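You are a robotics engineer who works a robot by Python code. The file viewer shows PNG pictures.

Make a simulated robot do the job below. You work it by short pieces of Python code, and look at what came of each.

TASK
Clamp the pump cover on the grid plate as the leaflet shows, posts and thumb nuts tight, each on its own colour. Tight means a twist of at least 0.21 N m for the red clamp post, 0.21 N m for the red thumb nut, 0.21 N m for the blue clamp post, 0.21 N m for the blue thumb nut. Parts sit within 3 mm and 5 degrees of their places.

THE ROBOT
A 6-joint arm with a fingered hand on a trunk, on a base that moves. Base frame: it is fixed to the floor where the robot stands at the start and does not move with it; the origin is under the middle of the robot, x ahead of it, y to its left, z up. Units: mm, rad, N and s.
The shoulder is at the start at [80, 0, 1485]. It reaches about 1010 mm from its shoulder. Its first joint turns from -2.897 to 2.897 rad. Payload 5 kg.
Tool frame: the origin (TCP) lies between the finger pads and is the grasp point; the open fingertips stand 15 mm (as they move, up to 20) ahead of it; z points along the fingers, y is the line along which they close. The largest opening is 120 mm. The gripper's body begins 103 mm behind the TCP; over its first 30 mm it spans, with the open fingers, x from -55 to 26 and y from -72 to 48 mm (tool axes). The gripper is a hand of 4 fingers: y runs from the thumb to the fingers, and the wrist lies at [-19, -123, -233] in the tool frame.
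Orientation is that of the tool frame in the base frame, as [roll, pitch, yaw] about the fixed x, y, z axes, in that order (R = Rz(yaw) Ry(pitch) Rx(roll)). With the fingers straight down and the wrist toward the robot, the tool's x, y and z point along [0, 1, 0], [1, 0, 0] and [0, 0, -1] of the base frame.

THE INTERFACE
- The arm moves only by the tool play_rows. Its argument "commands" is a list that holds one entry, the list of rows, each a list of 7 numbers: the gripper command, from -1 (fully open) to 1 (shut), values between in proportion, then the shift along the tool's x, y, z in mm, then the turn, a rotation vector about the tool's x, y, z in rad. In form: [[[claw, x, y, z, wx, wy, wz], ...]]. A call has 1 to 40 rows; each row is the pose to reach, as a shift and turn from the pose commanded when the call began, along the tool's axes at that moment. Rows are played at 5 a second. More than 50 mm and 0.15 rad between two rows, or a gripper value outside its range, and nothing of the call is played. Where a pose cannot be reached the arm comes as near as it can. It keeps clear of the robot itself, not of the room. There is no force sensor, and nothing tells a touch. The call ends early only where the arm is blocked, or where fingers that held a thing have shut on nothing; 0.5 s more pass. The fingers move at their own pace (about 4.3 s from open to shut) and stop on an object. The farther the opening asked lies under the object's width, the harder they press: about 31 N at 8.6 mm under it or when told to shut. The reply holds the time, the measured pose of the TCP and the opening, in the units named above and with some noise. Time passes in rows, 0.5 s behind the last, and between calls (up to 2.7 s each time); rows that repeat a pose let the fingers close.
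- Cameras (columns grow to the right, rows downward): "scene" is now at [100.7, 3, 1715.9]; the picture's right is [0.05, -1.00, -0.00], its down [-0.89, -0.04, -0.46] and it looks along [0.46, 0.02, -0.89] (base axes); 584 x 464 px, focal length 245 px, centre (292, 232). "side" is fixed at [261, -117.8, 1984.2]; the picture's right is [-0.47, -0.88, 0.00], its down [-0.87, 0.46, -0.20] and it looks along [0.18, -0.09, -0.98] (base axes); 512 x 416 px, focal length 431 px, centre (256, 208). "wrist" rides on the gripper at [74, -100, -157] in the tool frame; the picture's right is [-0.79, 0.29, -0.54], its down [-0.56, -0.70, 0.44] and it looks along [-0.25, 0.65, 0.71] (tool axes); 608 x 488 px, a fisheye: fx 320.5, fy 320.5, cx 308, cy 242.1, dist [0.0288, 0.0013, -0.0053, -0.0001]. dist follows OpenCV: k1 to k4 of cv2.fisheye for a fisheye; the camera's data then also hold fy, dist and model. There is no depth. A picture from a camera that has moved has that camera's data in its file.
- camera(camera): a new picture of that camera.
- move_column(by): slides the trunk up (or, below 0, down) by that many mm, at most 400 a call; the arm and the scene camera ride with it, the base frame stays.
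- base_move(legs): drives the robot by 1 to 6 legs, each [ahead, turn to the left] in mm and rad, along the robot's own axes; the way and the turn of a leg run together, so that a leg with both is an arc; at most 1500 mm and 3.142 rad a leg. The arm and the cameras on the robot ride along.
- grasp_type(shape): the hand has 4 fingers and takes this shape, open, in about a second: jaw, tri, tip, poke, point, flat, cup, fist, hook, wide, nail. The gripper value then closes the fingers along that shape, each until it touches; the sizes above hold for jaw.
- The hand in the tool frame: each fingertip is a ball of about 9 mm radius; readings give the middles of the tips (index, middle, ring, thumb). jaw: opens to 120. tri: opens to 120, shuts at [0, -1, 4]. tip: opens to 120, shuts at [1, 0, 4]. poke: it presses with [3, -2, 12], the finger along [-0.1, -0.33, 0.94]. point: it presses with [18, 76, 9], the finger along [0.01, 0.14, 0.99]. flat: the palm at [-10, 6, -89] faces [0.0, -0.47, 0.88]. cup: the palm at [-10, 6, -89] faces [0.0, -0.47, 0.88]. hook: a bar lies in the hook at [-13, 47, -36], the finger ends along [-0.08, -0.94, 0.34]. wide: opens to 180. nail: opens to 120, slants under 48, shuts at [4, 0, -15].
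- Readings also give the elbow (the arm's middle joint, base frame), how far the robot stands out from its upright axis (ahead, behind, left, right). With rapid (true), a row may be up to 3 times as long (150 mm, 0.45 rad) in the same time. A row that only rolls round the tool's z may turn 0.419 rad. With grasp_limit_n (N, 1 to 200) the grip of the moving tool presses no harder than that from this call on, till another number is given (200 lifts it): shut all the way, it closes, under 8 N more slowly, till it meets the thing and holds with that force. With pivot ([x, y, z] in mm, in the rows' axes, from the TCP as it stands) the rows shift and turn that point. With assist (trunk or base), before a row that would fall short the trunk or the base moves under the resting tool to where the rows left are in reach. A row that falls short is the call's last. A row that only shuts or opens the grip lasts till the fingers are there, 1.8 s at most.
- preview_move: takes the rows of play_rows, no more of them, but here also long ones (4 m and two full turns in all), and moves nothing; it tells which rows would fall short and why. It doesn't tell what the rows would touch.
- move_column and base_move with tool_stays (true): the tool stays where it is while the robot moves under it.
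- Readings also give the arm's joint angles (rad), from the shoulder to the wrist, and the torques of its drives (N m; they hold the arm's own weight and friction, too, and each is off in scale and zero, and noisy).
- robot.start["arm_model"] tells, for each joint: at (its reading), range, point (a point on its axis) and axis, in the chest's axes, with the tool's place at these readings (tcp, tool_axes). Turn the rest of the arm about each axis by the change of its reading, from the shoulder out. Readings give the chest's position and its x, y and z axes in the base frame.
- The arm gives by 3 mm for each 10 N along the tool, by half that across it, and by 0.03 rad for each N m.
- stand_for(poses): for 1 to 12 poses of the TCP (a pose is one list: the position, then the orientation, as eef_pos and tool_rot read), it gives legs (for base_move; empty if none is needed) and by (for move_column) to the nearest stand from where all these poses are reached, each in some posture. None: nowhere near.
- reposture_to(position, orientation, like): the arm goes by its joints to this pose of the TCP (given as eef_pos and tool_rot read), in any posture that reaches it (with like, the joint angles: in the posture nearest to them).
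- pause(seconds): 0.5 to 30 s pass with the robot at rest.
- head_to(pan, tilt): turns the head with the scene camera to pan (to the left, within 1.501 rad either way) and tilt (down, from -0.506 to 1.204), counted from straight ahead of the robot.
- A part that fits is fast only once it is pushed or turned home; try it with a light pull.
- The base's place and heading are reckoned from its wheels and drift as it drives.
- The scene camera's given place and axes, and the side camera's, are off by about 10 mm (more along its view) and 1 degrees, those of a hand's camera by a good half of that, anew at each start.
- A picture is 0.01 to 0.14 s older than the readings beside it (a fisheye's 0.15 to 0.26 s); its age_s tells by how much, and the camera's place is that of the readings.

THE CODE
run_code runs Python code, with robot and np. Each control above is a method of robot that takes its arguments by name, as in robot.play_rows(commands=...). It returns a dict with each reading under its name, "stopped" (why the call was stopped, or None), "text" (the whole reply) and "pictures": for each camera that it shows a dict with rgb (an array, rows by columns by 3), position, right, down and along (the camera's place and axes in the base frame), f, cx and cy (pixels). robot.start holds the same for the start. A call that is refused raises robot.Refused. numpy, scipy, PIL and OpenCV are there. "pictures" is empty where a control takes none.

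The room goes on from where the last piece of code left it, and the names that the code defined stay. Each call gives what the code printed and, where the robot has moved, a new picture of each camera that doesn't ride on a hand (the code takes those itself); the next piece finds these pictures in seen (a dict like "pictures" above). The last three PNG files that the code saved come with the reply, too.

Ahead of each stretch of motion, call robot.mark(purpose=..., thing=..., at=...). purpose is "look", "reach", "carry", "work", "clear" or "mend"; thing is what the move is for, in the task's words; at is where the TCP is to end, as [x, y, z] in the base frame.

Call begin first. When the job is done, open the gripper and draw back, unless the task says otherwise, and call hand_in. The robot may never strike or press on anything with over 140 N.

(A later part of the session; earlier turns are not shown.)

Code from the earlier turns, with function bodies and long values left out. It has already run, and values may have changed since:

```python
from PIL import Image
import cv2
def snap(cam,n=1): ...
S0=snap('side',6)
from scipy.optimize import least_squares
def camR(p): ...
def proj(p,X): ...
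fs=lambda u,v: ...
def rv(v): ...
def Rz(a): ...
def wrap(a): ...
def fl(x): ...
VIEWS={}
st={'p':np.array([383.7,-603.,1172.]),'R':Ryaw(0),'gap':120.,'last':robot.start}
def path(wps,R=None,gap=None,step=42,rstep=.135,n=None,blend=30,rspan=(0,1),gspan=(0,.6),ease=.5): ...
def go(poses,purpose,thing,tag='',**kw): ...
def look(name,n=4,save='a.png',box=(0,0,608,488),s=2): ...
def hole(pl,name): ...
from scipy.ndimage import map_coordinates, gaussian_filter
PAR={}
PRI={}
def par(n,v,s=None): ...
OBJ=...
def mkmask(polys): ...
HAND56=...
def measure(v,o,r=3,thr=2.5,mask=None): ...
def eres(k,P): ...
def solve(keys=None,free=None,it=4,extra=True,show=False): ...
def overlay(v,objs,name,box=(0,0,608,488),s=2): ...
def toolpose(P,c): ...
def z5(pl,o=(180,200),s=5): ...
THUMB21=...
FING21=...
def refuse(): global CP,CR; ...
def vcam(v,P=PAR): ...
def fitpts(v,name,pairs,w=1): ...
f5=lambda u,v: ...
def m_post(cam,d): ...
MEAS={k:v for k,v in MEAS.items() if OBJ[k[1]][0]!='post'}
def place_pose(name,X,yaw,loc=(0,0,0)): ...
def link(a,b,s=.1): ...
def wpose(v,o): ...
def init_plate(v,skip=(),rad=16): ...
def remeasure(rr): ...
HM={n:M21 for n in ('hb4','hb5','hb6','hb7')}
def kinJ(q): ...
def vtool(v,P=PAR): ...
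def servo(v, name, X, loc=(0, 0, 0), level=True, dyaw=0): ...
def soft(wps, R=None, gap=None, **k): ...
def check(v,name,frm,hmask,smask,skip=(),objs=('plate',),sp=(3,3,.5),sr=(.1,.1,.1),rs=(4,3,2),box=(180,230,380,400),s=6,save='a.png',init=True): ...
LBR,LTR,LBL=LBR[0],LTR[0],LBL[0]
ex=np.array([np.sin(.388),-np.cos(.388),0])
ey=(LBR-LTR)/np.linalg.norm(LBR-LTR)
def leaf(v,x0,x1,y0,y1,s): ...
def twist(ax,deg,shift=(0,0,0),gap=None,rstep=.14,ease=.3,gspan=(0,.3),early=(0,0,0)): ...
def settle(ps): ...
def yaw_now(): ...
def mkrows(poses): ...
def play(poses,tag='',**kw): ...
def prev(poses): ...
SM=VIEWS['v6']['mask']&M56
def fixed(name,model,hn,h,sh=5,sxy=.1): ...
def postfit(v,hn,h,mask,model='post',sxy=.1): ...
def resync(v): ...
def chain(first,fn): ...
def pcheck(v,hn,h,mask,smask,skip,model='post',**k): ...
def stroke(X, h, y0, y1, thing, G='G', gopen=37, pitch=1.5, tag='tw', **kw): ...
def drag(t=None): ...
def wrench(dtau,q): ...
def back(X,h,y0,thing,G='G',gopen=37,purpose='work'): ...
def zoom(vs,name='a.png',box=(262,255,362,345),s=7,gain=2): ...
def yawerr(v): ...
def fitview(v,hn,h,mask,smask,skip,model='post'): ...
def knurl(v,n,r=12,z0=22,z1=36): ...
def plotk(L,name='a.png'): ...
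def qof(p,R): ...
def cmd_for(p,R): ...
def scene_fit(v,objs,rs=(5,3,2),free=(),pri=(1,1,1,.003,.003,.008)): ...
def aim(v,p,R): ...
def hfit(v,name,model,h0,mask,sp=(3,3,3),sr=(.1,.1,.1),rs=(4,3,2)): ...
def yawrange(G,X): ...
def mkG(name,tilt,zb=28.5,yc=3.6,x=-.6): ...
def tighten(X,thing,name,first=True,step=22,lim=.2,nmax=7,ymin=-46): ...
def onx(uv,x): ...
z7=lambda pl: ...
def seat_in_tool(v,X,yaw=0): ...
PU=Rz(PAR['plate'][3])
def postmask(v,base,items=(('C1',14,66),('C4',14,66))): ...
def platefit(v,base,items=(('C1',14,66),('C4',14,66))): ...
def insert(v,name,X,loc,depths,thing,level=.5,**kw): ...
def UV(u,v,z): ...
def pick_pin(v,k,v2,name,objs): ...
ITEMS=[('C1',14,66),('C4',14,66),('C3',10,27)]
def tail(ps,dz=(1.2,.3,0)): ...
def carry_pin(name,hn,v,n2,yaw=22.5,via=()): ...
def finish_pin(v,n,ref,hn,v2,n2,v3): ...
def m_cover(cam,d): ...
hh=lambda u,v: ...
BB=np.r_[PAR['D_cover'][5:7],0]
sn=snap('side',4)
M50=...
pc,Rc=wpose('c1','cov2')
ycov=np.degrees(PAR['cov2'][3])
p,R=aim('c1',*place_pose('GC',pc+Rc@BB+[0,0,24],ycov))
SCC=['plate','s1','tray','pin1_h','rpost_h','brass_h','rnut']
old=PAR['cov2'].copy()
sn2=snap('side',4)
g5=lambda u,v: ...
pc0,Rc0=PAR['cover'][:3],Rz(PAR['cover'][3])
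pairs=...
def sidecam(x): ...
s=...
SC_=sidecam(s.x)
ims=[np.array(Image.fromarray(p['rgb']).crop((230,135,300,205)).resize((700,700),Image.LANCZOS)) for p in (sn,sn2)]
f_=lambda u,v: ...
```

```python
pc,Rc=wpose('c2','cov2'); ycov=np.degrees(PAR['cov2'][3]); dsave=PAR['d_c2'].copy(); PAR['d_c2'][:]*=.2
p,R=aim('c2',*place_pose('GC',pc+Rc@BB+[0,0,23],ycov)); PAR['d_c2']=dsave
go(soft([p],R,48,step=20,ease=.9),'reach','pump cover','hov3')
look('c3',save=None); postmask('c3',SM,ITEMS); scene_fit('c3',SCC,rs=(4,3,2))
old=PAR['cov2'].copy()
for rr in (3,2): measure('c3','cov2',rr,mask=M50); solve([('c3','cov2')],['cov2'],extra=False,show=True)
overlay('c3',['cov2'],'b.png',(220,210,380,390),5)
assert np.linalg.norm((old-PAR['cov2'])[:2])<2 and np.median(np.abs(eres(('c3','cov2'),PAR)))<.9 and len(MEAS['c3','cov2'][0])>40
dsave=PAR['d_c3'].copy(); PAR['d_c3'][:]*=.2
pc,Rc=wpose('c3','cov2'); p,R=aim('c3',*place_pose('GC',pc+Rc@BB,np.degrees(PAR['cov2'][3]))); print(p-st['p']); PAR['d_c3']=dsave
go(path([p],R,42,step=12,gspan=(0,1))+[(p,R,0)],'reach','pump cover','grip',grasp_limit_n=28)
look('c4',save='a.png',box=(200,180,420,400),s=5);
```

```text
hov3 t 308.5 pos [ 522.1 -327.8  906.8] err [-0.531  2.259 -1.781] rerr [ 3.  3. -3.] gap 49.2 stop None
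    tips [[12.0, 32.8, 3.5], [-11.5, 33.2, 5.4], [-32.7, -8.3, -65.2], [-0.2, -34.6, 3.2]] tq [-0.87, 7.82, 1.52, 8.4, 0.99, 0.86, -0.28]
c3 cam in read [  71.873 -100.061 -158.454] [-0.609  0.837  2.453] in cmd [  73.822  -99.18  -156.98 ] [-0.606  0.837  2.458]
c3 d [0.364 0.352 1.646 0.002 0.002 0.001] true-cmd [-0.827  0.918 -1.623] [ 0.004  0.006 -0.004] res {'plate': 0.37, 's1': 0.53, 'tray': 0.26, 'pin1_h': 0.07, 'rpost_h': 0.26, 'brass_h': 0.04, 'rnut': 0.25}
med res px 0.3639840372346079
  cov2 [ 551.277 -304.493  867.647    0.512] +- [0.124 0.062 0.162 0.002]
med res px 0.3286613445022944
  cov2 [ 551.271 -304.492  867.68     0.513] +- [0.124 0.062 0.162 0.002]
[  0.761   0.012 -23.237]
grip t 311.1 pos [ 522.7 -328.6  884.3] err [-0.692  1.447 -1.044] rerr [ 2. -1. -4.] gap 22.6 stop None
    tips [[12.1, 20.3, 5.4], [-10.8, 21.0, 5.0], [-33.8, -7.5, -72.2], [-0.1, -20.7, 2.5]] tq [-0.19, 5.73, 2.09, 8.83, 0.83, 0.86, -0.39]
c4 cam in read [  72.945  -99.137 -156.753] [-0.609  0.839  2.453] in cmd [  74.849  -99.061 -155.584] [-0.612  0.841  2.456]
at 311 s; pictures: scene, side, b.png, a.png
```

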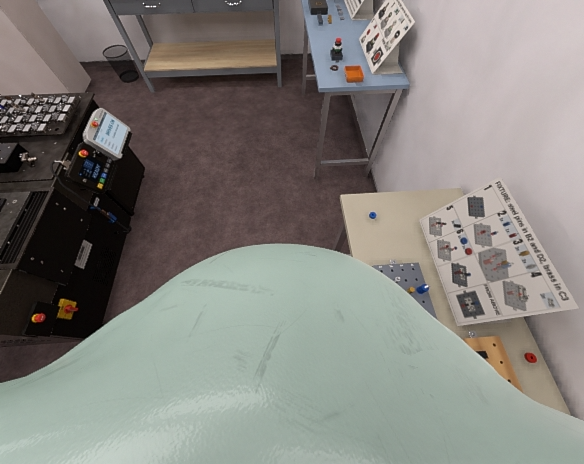

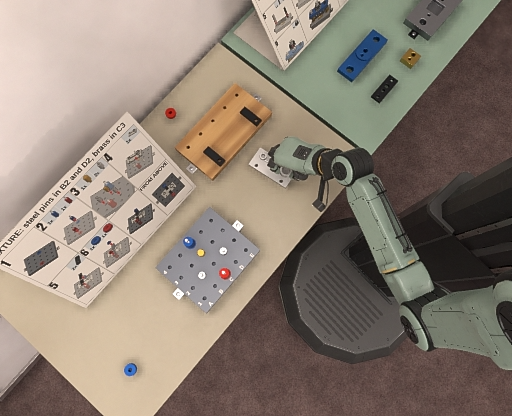

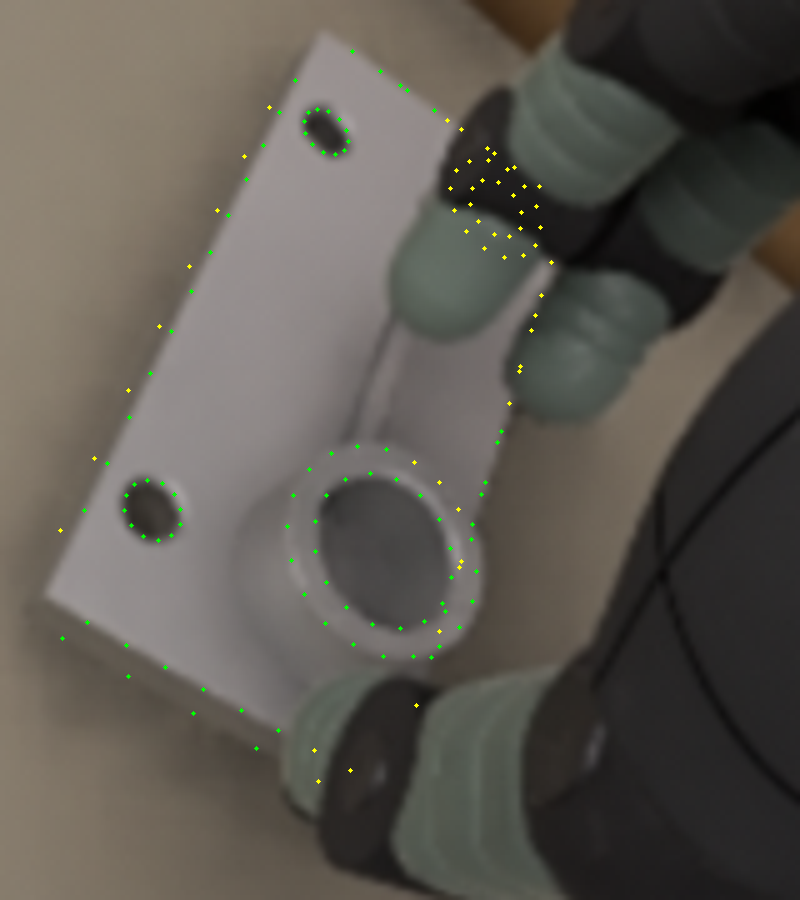

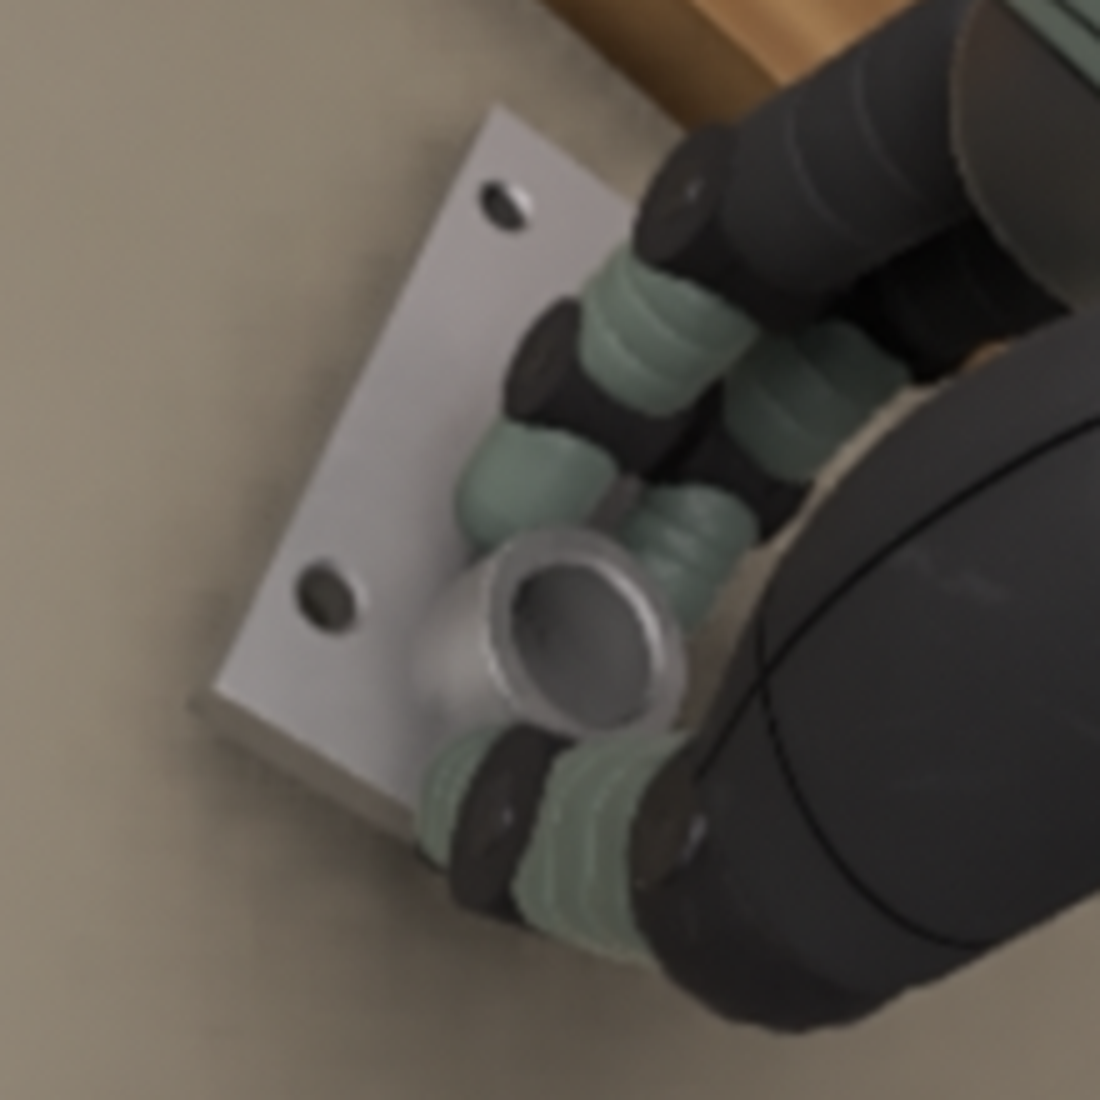

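```python
zc=lambda pl:z5(pl,(200,180),5)
THC=THUMB21[:7]+zc([(1100,310),(930,390),(800,520),(700,725),(570,735),(480,720),(410,790),(420,870),(520,930),(660,970),(790,1040)])+THUMB21[-4:]
FIC=[(815,325),(700,385)]+zc([(690,120),(635,200),(580,290),(505,370),(455,490),(480,550),(580,515),(700,620),(800,520),(1100,310)])
MC=mkmask([THC,FIC]); SCV=mkmask([THC,FIC,zc([(495,80),(700,200),(800,600),(500,900),(170,730)])])
postmask('c4',SCV,ITEMS); scene_fit('c4',SCC,rs=(4,3,2))
R_=vtool('c4')[1]; h0=seat_in_tool('c4',PAR['cov2'][:3],PAR['cov2'][3]-np.arctan2(R_[1,1],R_[0,1])); print(h0)
hfit('c4','hc4','cover',h0,MC,sp=(2,2,1),sr=(.03,.03,.05)); overlay('c4',['hc4'],'b.png',(230,190,360,370),6)
CT=PAR['plate'][:3].copy(); ycT=np.degrees(PAR['plate'][3])+90
p,R=cmd_for(*place_pose('hc4',CT+UV(0,-85,64),ycT-np.degrees(PAR['hc4'][5])))
ps=soft([st['p']+[0,0,62],p],R,blend=30,rspan=(.12,1),ease=.8,step=30); print(len(ps))
go(ps,'carry','pump cover','mid')
look('c5',save=None); platefit('c5',SCV,ITEMS)
hfit('c5','hc5','cover',PAR['hc4'],MC,sp=(2,2,2),sr=(.05,.08,.05),rs=(6,4,3,2)); overlay('c5',['hc5','plate'],'a.png',(60,100,400,440),3.5)
```

```text
c4 d [-0.215 -0.566  1.266 -0.     0.007  0.   ] true-cmd [-1.402 -0.098 -2.02 ] [ 0.001  0.007 -0.006] res {'plate': 0.28, 's1': 0.68, 'tray': 0.13, 'pin1_h': 0.18, 'rpost_h': 0.16, 'brass_h': 0.14, 'rnut': 0.27}
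[ 8.124 37.1   17.828 -0.005  0.057  0.006]
hc4 [ 7.482 36.854 17.395  0.013  0.059 -0.003] world [ 551.348 -305.186  868.095] [ 0.011 -0.015  1.   ] res 0.2852621169565785
19
mid t 315.3 pos [ 464.8 -150.3  956.1] err [ 0.362  0.972 -0.801] rerr [ 4. -5. -3.] gap 21.1 stop None
    tips [[11.1, 18.3, 4.1], [-12.4, 20.2, 4.9], [-33.1, -4.8, -78.0], [-0.1, -20.7, 2.5]] tq [-1.1, 11.89, 1.99, 8.92, 2.11, 0.14, -0.27]
c5 cam in read [  73.521  -99.207 -156.749] [-0.605  0.837  2.453] in cmd [  73.975  -98.558 -155.311] [-0.614  0.836  2.452]
c5 shift [0 1] 2 [-0.129 -0.074  0.467  0.001  0.001  0.001]
c5 d [-0.661 -0.052  0.412 -0.001  0.     0.002] true-cmd [-0.986  0.791 -2.85 ] [ 0.001 -0.001 -0.004] res {'plate': 0.18}
hc5 [ 7.311 36.11  16.831  0.028  0.073 -0.005] world [ 442.949 -118.83   939.27 ] [0.004 0.016 1.   ] res 0.35719504548837233
at 315 s; pictures: scene, side, b.png, a.png
```

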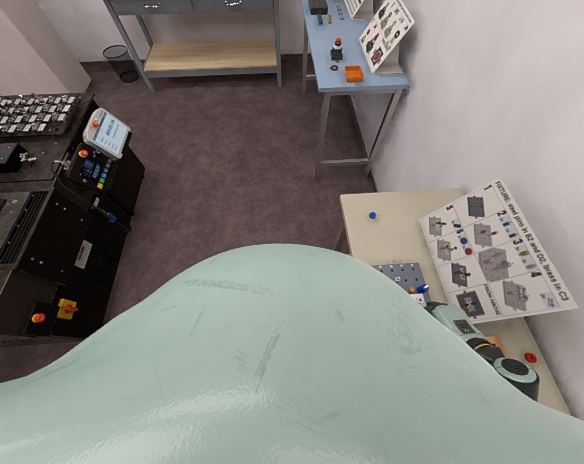

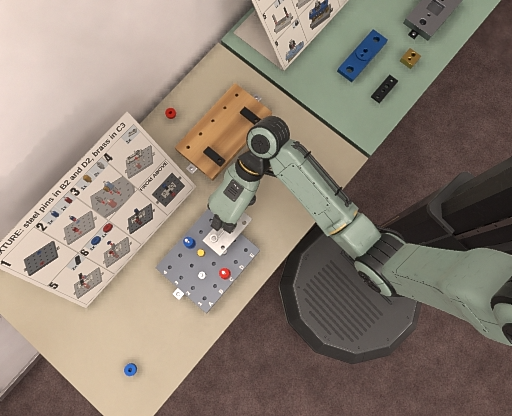

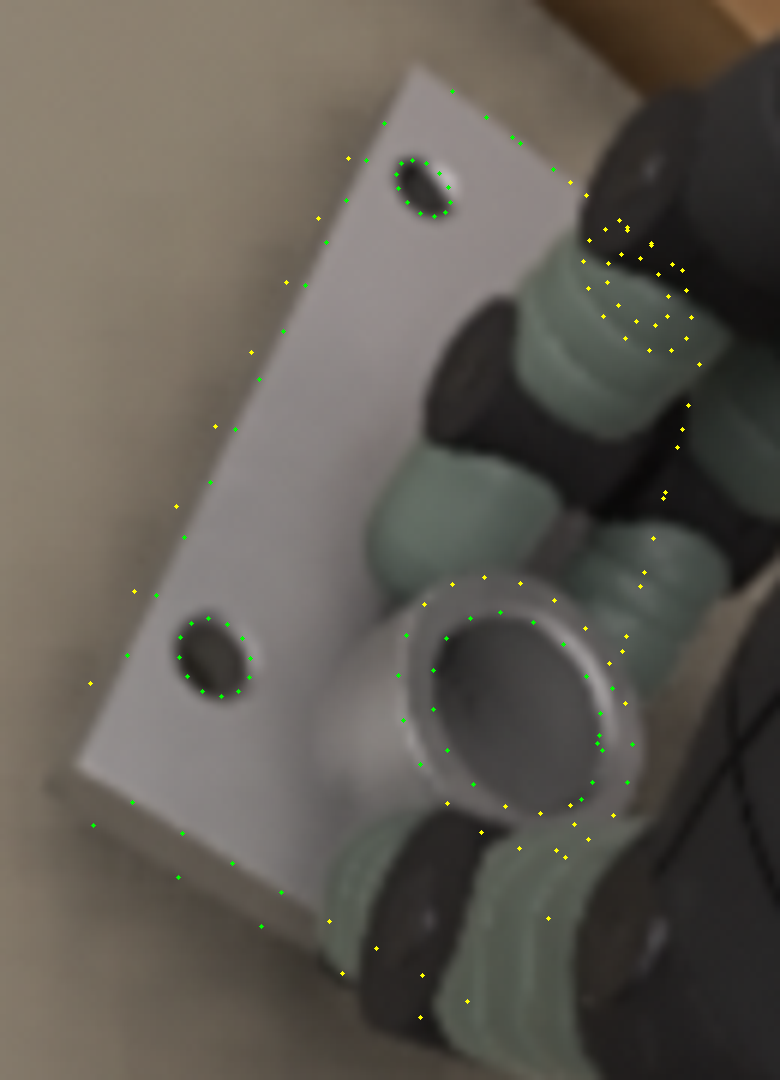

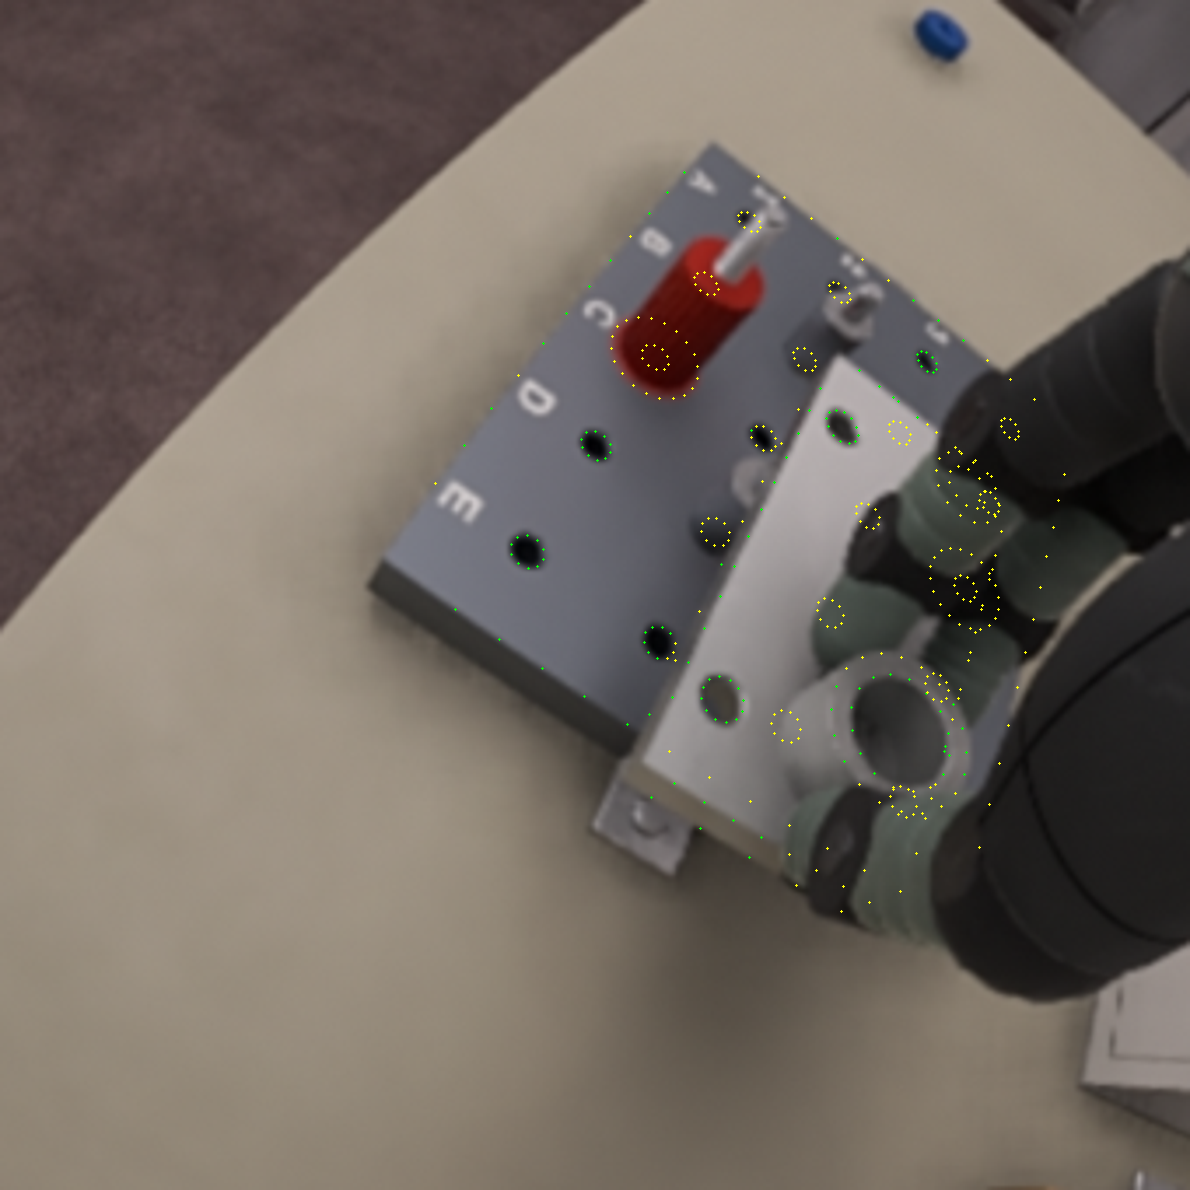

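```python
for hn,m in (('C1','post'),('C4','post'),('B2','pin'),('D2','pin'),('C3','brass')): fixed('w'+hn,m,hn,1.1,sxy=.05 if m=='post' else .3)
FULL=mkmask([THUMB21,FING21,HAND56])
use={'wC1':['c5','q3','q4','c1','p3'],'wC4':['c1','c2','c3','q3','b3','b4'],'wB2':['q3','q4','q5'],'wD2':['c1','c2','c3','c4'],'wC3':['c1','c2','q3','q4']}
ks=[]
for o,vs in use.items():
    for v in vs: measure(v,o,2,mask=FULL); ks.append((v,o)); HM[o]=FULL
solve(ks,list(use),extra=False,show=True)
def cover_yaw_err(v,n):
    Ro=wpose(v,n)[1]; return wrap(np.radians(ycT)-np.arctan2(Ro[1,0],Ro[0,0]))
PAR['hc5'][3]=.02
p,R=servo('c5','hc5',CT+[0,0,51.5],dyaw=cover_yaw_err('c5','hc5'))
go(tail(path([p+[0,0,10],p+[0,0,3]],R,blend=8,ease=1,step=22),(.7,0)),'carry','pump cover','near')
def cover_check(v,n,ref):
    look(v,8,save=None); vtool(v); postmask(v,SCV,[('C1',13,66),('B2',9,25),('D2',9,25)])
    PRI['d_'+v][1][:]=[1,1,1,.003,.003,.006]
    for rr in (4,3,2):
        measure(v,'plate',rr); measure(v,'wC1',rr,mask=MC); solve([(v,'plate'),(v,'wC1')],['d_'+v],extra=False)
    print('d',PAR['d_'+v],'true-cmd',vtool(v)[0]-st['p'])
    m0=VIEWS[v]['mask']; postmask(v,MC,[('C1',12,66)]); m=VIEWS[v]['mask']; VIEWS[v]['mask']=m0
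    hfit(v,n,'cover',PAR[ref],m,sp=(1,1,.5),sr=(.01,.02,.03),rs=(3,2,2))
    po,Ro=wpose(v,n)
    for x,o in ((40,'wB2'),(-40,'wD2')): print(o,'pin - hole (u,v,z)',PU.T@(wpose(v,o)[0]+[0,0,37.5]-(po+Ro@[x,20,-8])))
    overlay(v,[n,'plate','wC1','wB2','wD2'],'a.png',(130,170,370,400),5)
cover_check('c6','hc6','hc5')
```

```text
med res px 0.213654953242024
  wB2 [ 0.083 -0.273  1.338] +- [0.18  0.072 0.273]
  wC1 [ 0.058 -0.117  1.196] +- [0.031 0.027 0.061]
  wC3 [0.131 0.113 0.667] +- [0.07  0.053 0.086]
  wC4 [ 0.117 -0.031  0.965] +- [0.026 0.03  0.042]
  wD2 [-0.205 -0.229  1.096] +- [0.051 0.128 0.111]
part at [ 442.949 -118.83   939.27 ] to go [-32.173  78.424 -11.856] axis [-0.003  0.013  1.   ]
near t 317.4 pos [432.3 -71.1 943.1] err [-0.105  1.874 -1.473] rerr [ 7.  4. -4.] gap 21.4 stop None
    tips [[11.1, 18.3, 4.1], [-12.1, 21.2, 4.9], [-33.1, -4.8, -78.0], [-1.1, -21.2, 3.0]] tq [-1.19, 13.18, 2.98, 8.6, 1.91, 0.34, -0.23]
c6 cam in read [  73.781 -100.266 -157.547] [-0.608  0.837  2.454] in cmd [  73.501  -99.442 -155.256] [-0.612  0.846  2.457]
d [ 0.221 -0.388  2.124 -0.001 -0.001  0.003] true-cmd [-0.369  0.782 -1.421]
hc6 [ 8.095 35.716 16.711  0.024  0.079  0.025] world [410.758 -41.028 929.136] [0.008 0.005 1.   ] res 0.22485598192367232
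wB2 pin - hole (u,v,z) [ 1.479  0.906 -6.542]
wD2 pin - hole (u,v,z) [-1.148  1.02  -6.854]
at 317 s; pictures: scene, side, a.png
```

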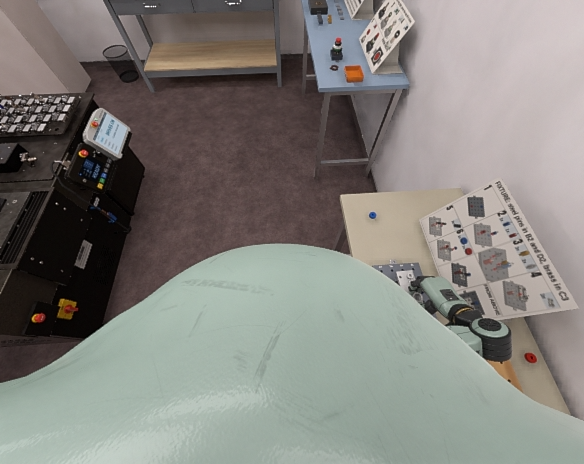

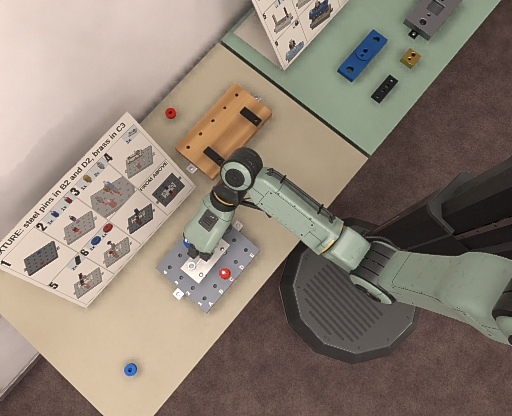

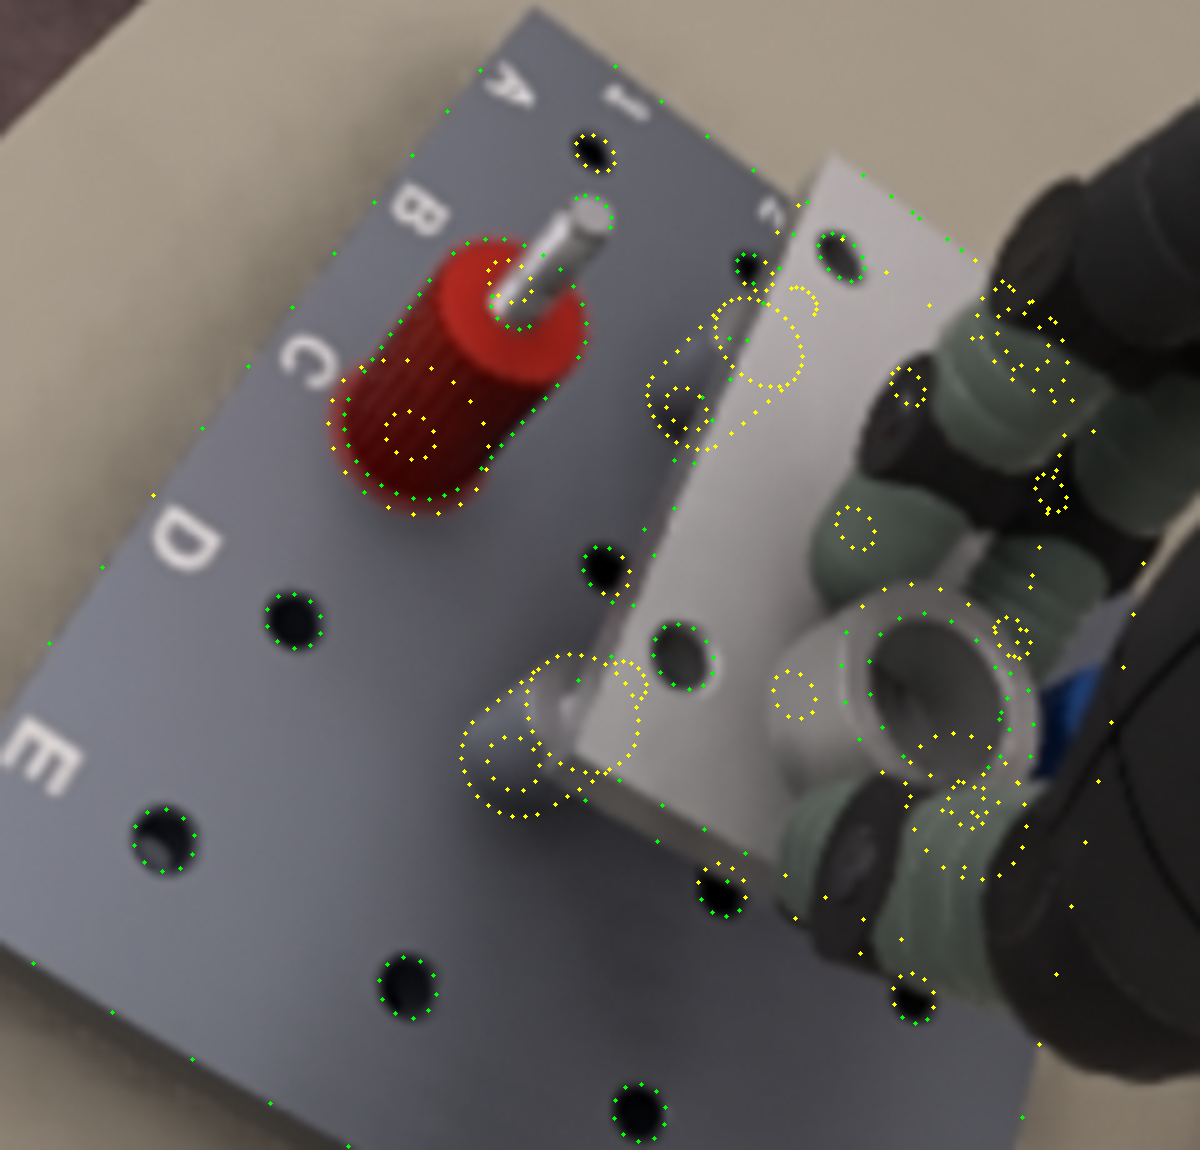

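```python
CT2=CT+[-.06,-.25,0]
p,R=servo('c6','hc6',CT2+UV(0,-.3,0)+[0,0,51],dyaw=cover_yaw_err('c6','hc6'),level=False)
go(soft([p],R,n=1)+[(p-[0,0,.2],R,0)],'carry','pump cover','near2')
cover_check('c7','hc7','hc6')
```

```text
part at [410.758 -41.028 929.136] to go [ 0.07   0.093 -2.222] axis [0.008 0.005 1.   ]
near2 t 318.1 pos [433.3 -71.7 940.7] err [ 1.76   1.799 -1.45 ] rerr [ 3.  3. -1.] gap 21.4 stop None
    tips [[11.1, 18.3, 4.1], [-12.1, 21.2, 4.9], [-33.1, -4.8, -78.0], [-1.1, -21.2, 3.0]] tq [-1.05, 12.35, 2.44, 9.55, 2.15, 0.1, -0.19]
c7 cam in read [  73.99   -99.869 -157.872] [-0.606  0.838  2.451] in cmd [  71.628  -99.416 -156.045] [-0.607  0.842  2.452]
d [-1.083 -0.118  0.664 -0.001 -0.001  0.003] true-cmd [-0.195  1.163 -2.667]
hc7 [ 8.205 35.574 16.501  0.029  0.08   0.028] world [410.8   -40.897 925.533] [0.011 0.011 1.   ] res 0.25283527133314815
wB2 pin - hole (u,v,z) [ 0.594  0.402 -2.828]
wD2 pin - hole (u,v,z) [-0.356  0.547 -3.534]
at 318 s; pictures: scene, side, a.png
```

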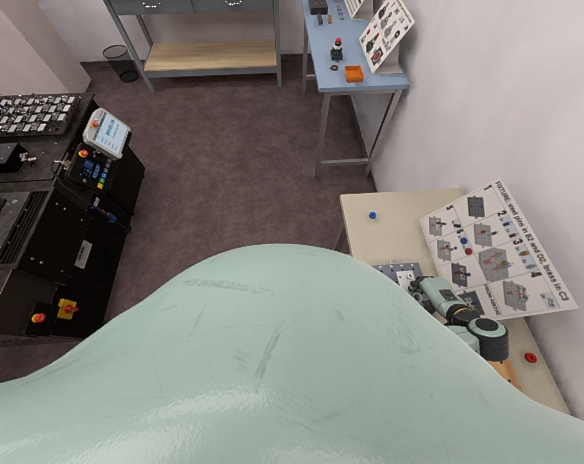

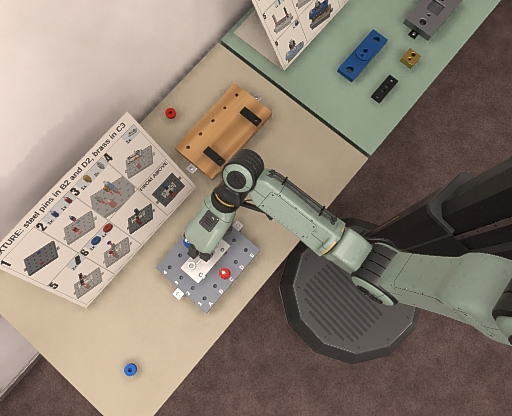

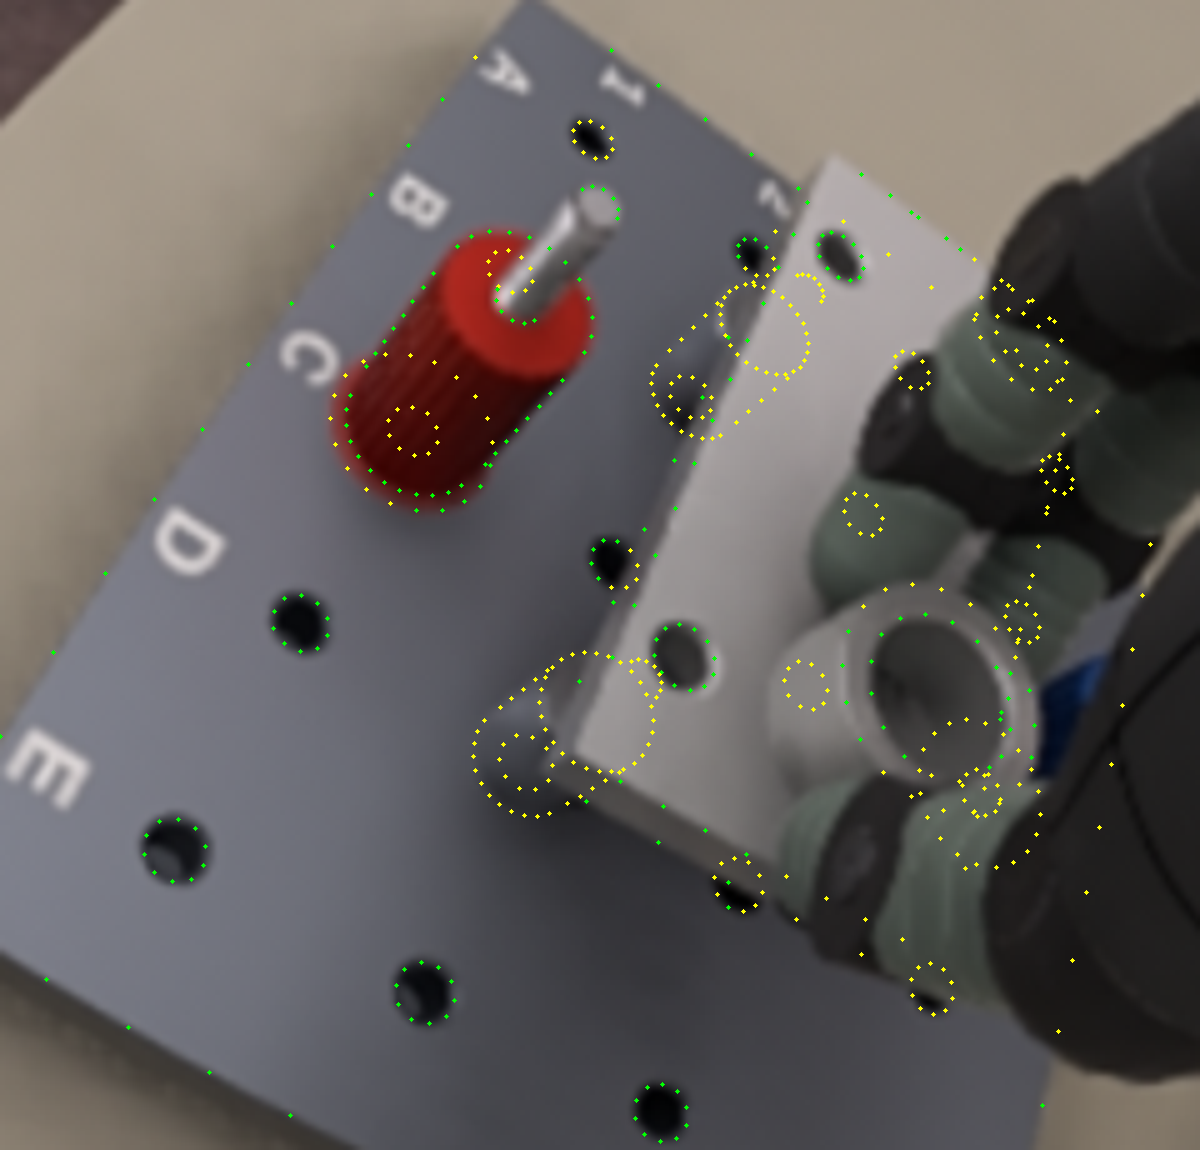

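```python
p,R=servo('c7','hc7',CT2+UV(0,-.2,0)+[0,0,48.5],dyaw=.7*cover_yaw_err('c7','hc7'),level=False)
go([(p-[0,0,d],R,0) for d in (0,2,4,6,7,7.2)],'carry','pump cover','ins')
cover_check('c8','hc8','hc7')
po,Ro=wpose('c8','hc8')
if po[2]-CT[2]<43 and abs(PAR['hc8'][4]-PAR['hc7'][4])<.02:
    p=st['p'].copy(); go([(p-[0,0,d],R,0) for d in (3,6,8,8.3)],'carry','pump cover','ins2')
    cover_check('c9','hc9','hc8'); print(wpose('c9','hc9')[0]-CT)
```

```text
part at [410.8   -40.897 925.533] to go [-0.009  0.055 -1.119] axis [0.011 0.011 1.   ]
ins t 319.8 pos [431.6 -72.1 932.8] err [ 0.261  1.468 -1.032] rerr [-2.  1. -1.] gap 21.4 stop None
    tips [[11.1, 18.3, 4.1], [-10.6, 20.9, 4.8], [-33.1, -4.8, -78.0], [-1.1, -21.2, 3.0]] tq [-0.72, 13.2, 2.13, 8.79, 2.0, 0.47, -0.26]
c8 cam in read [  74.908 -100.771 -158.297] [-0.611  0.841  2.452] in cmd [  74.049  -99.278 -157.402] [-0.609  0.839  2.454]
d [ 0.063  0.21   0.261 -0.001 -0.001  0.001] true-cmd [-0.68   0.752 -2.26 ]
hc8 [ 8.187 35.608 16.515  0.025  0.079  0.023] world [410.444 -41.183 917.487] [0.006 0.011 1.   ] res 0.23686180642825724
wB2 pin - hole (u,v,z) [0.395 0.244 5.377]
wD2 pin - hole (u,v,z) [0.661 0.389 4.51 ]
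ins2 t 320.8 pos [431.7 -72.2 926.8] err [0.361 1.368 1.268] rerr [1. 1. 0.] gap 21.5 stop None
    tips [[11.1, 18.3, 4.1], [-11.0, 20.1, 4.1], [-33.1, -4.8, -78.0], [0.7, -22.1, 3.5]] tq [-1.69, 10.09, 2.46, 6.78, 1.66, -0.02, -0.15]
c9 cam in read [  74.484  -99.186 -158.587] [-0.613  0.838  2.453] in cmd [  73.564  -98.213 -159.622] [-0.613  0.84   2.452]
d [ 0.25  -0.173  0.14  -0.002 -0.001  0.001] true-cmd [-0.259  0.967  0.096]
hc9 [ 8.021 35.953 16.066  0.033  0.071  0.013] world [410.903 -40.6   912.066] [0.016 0.005 1.   ] res 0.24944538319550558
wB2 pin - hole (u,v,z) [-0.564 -0.374 10.302]
wD2 pin - hole (u,v,z) [ 0.429 -0.235 10.159]
[ 0.127 -0.194 36.152]
at 321 s; pictures: scene, side, a.png
```

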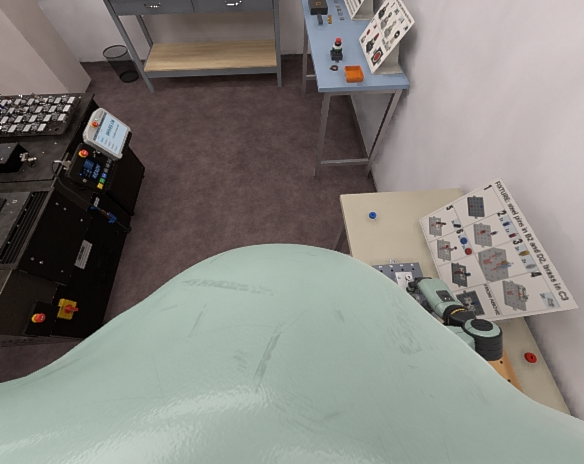

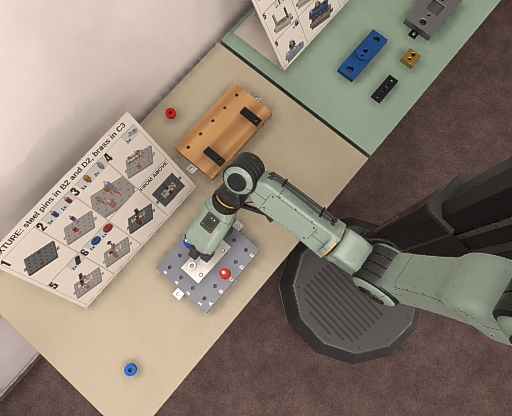

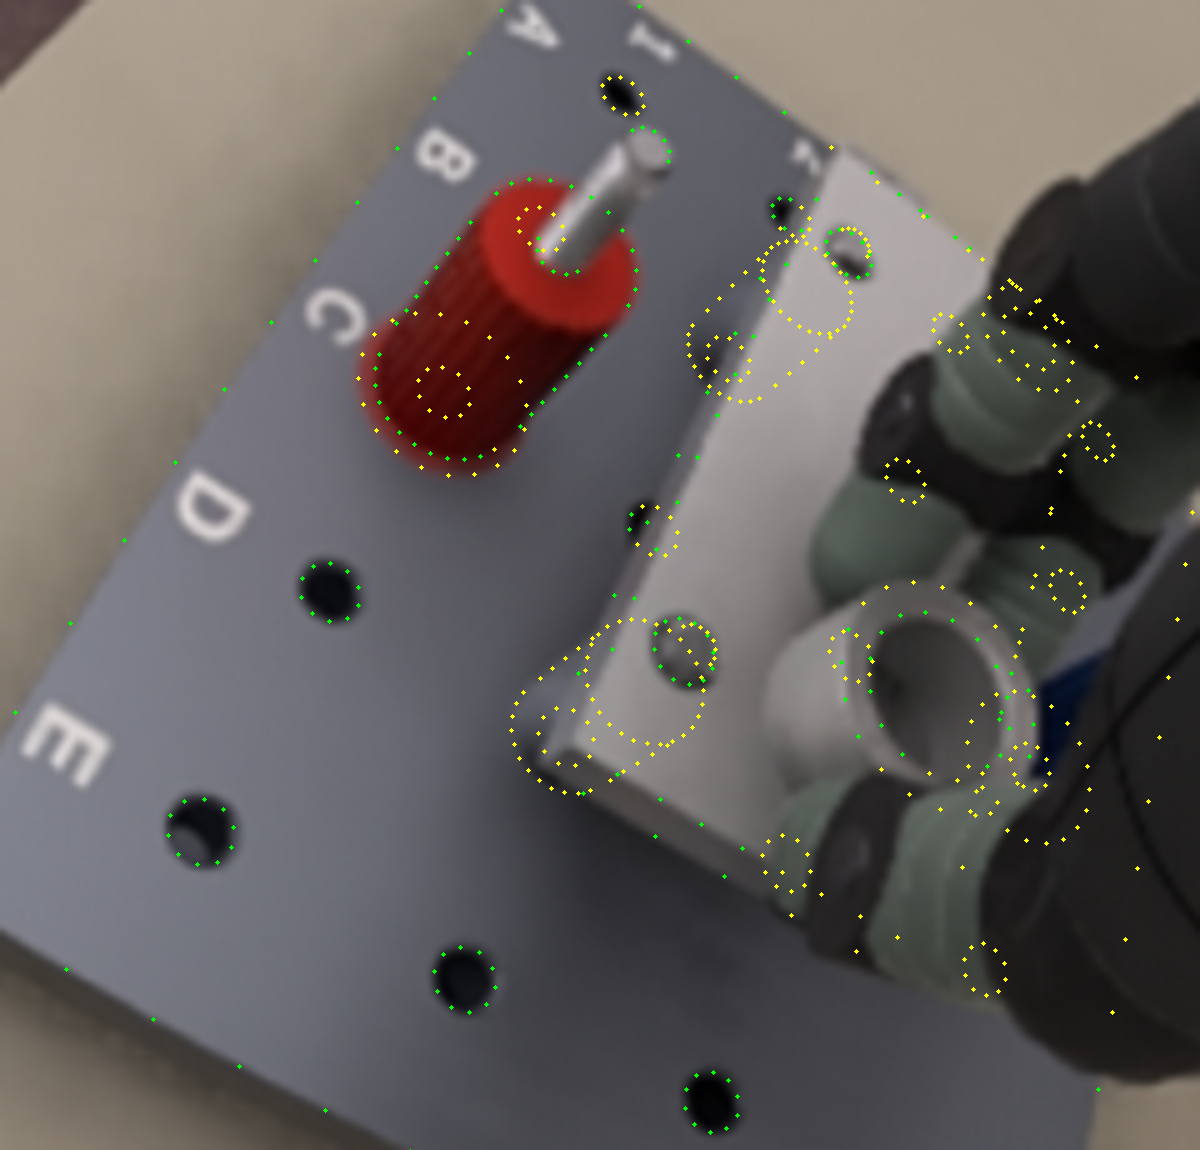

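```python
def bright(v,box,s,g=.55):
    im=np.clip(255*(VIEWS[v]['rgbf']/200)**g,0,255).astype(np.uint8)
    return np.array(Image.fromarray(im).crop(box).resize((int((box[2]-box[0])*s),int((box[3]-box[1])*s)),Image.BICUBIC))
Image.fromarray(np.hstack([bright('v11',(140,20,240,130),8),bright('v11',(35,245,135,382),6.43)[:880]])).save('a.png')
Image.fromarray(np.hstack([bright('q1',(0,210,90,330),7),bright('p2',(195,340,285,460),7)])).save('b.png')
Image.fromarray(leaf('v6',-420,-200,160,300,6)).save('c.png')
```

```text
at 321 s; pictures: a.png, b.png, c.png
```

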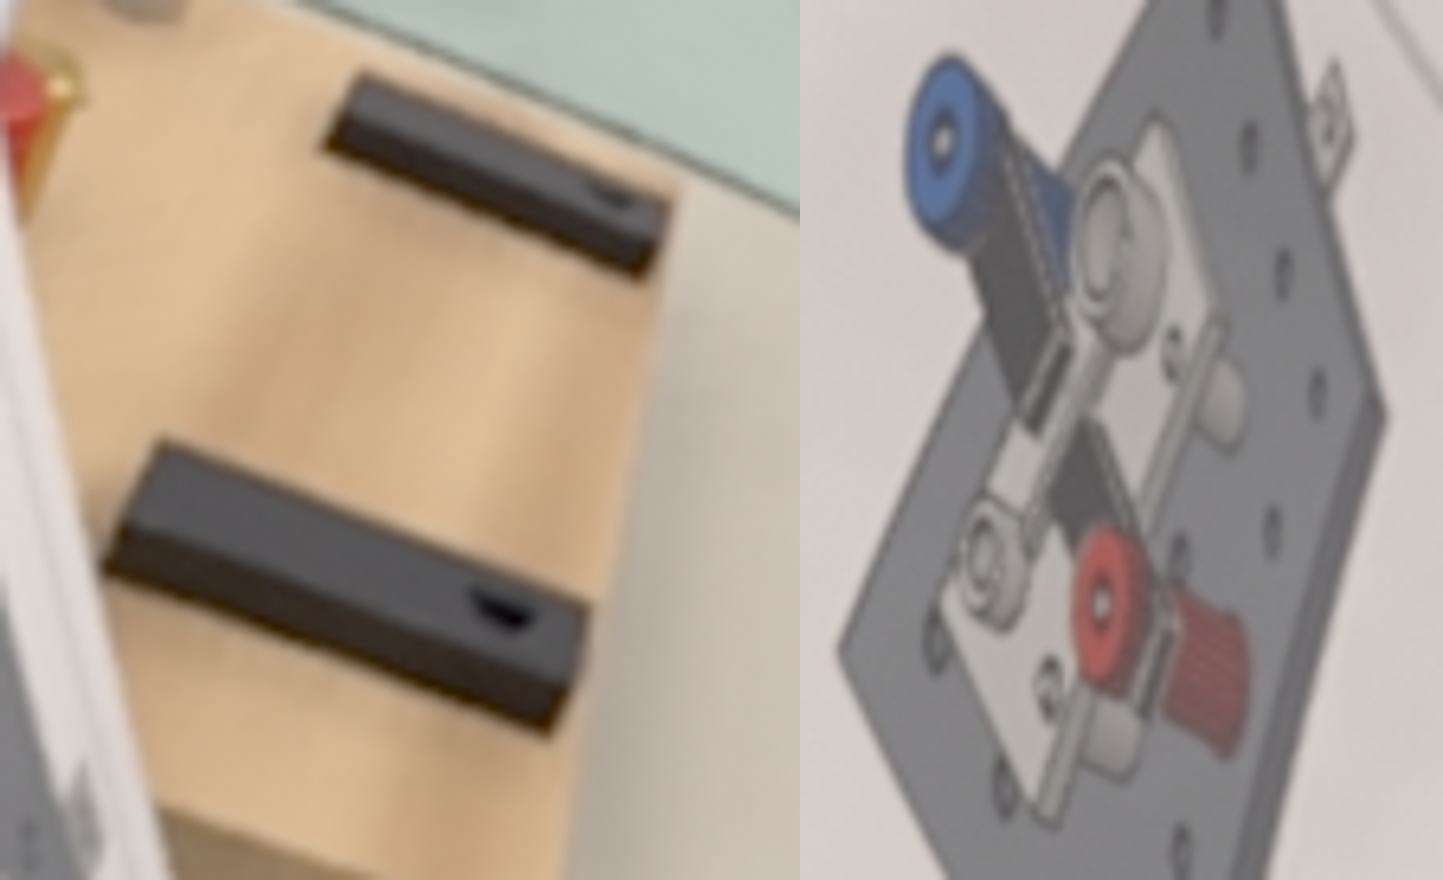

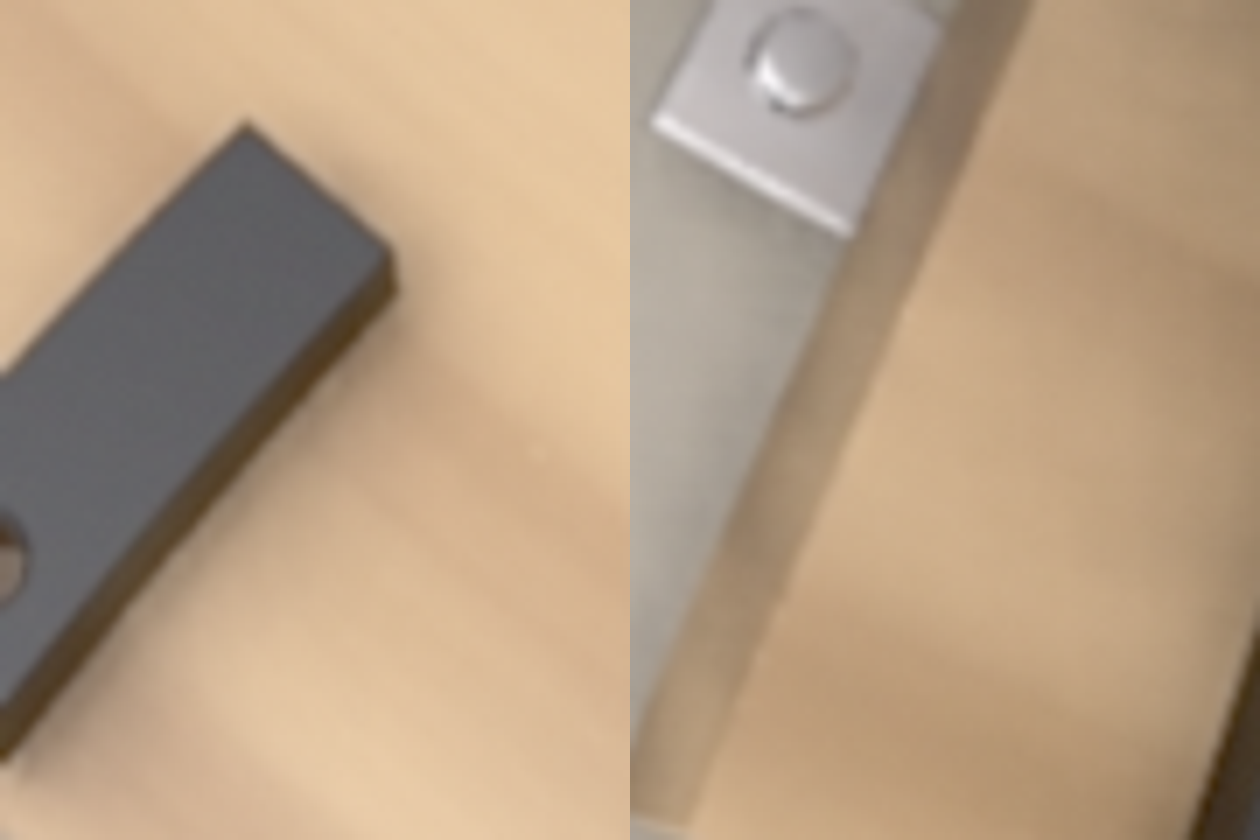

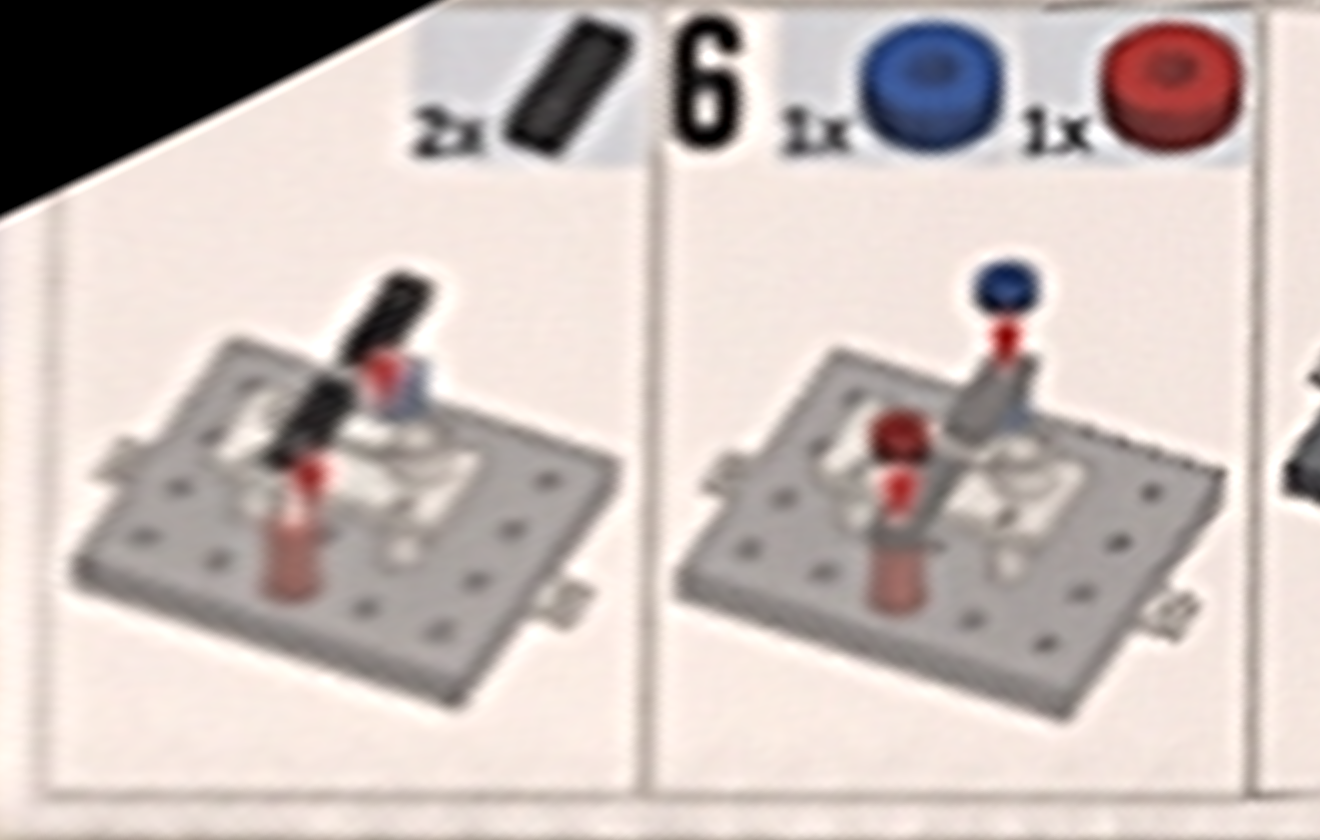

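```python
def leaf2(v,x0,x1,y0,y1,s):
    X=LTR+np.arange(x0,x1,1/s)[None,:,None]*ex+np.arange(y0,y1,1/s)[:,None,None]*ey; uv=(proj(vcam(v),X)-.5).astype(np.float32)
    im=VIEWS[v]['rgbf']; im=im+1.2*(im-gaussian_filter(im,(1.2,1.2,0)))
    return np.clip(255*(np.maximum(cv2.remap(im.astype(np.float32),uv[...,0],uv[...,1],cv2.INTER_CUBIC),0)/170)**.6,0,255).astype(np.uint8)
Image.fromarray(leaf2('v11',-215,-105,190,275,12)).save('a.png'); Image.fromarray(leaf2('v17',-215,-105,190,275,12)).save('b.png')
Image.fromarray(leaf2('r1',-110,0,190,285,10)).save('c.png')
```

```text
at 321 s; pictures: a.png, b.png, c.png
```

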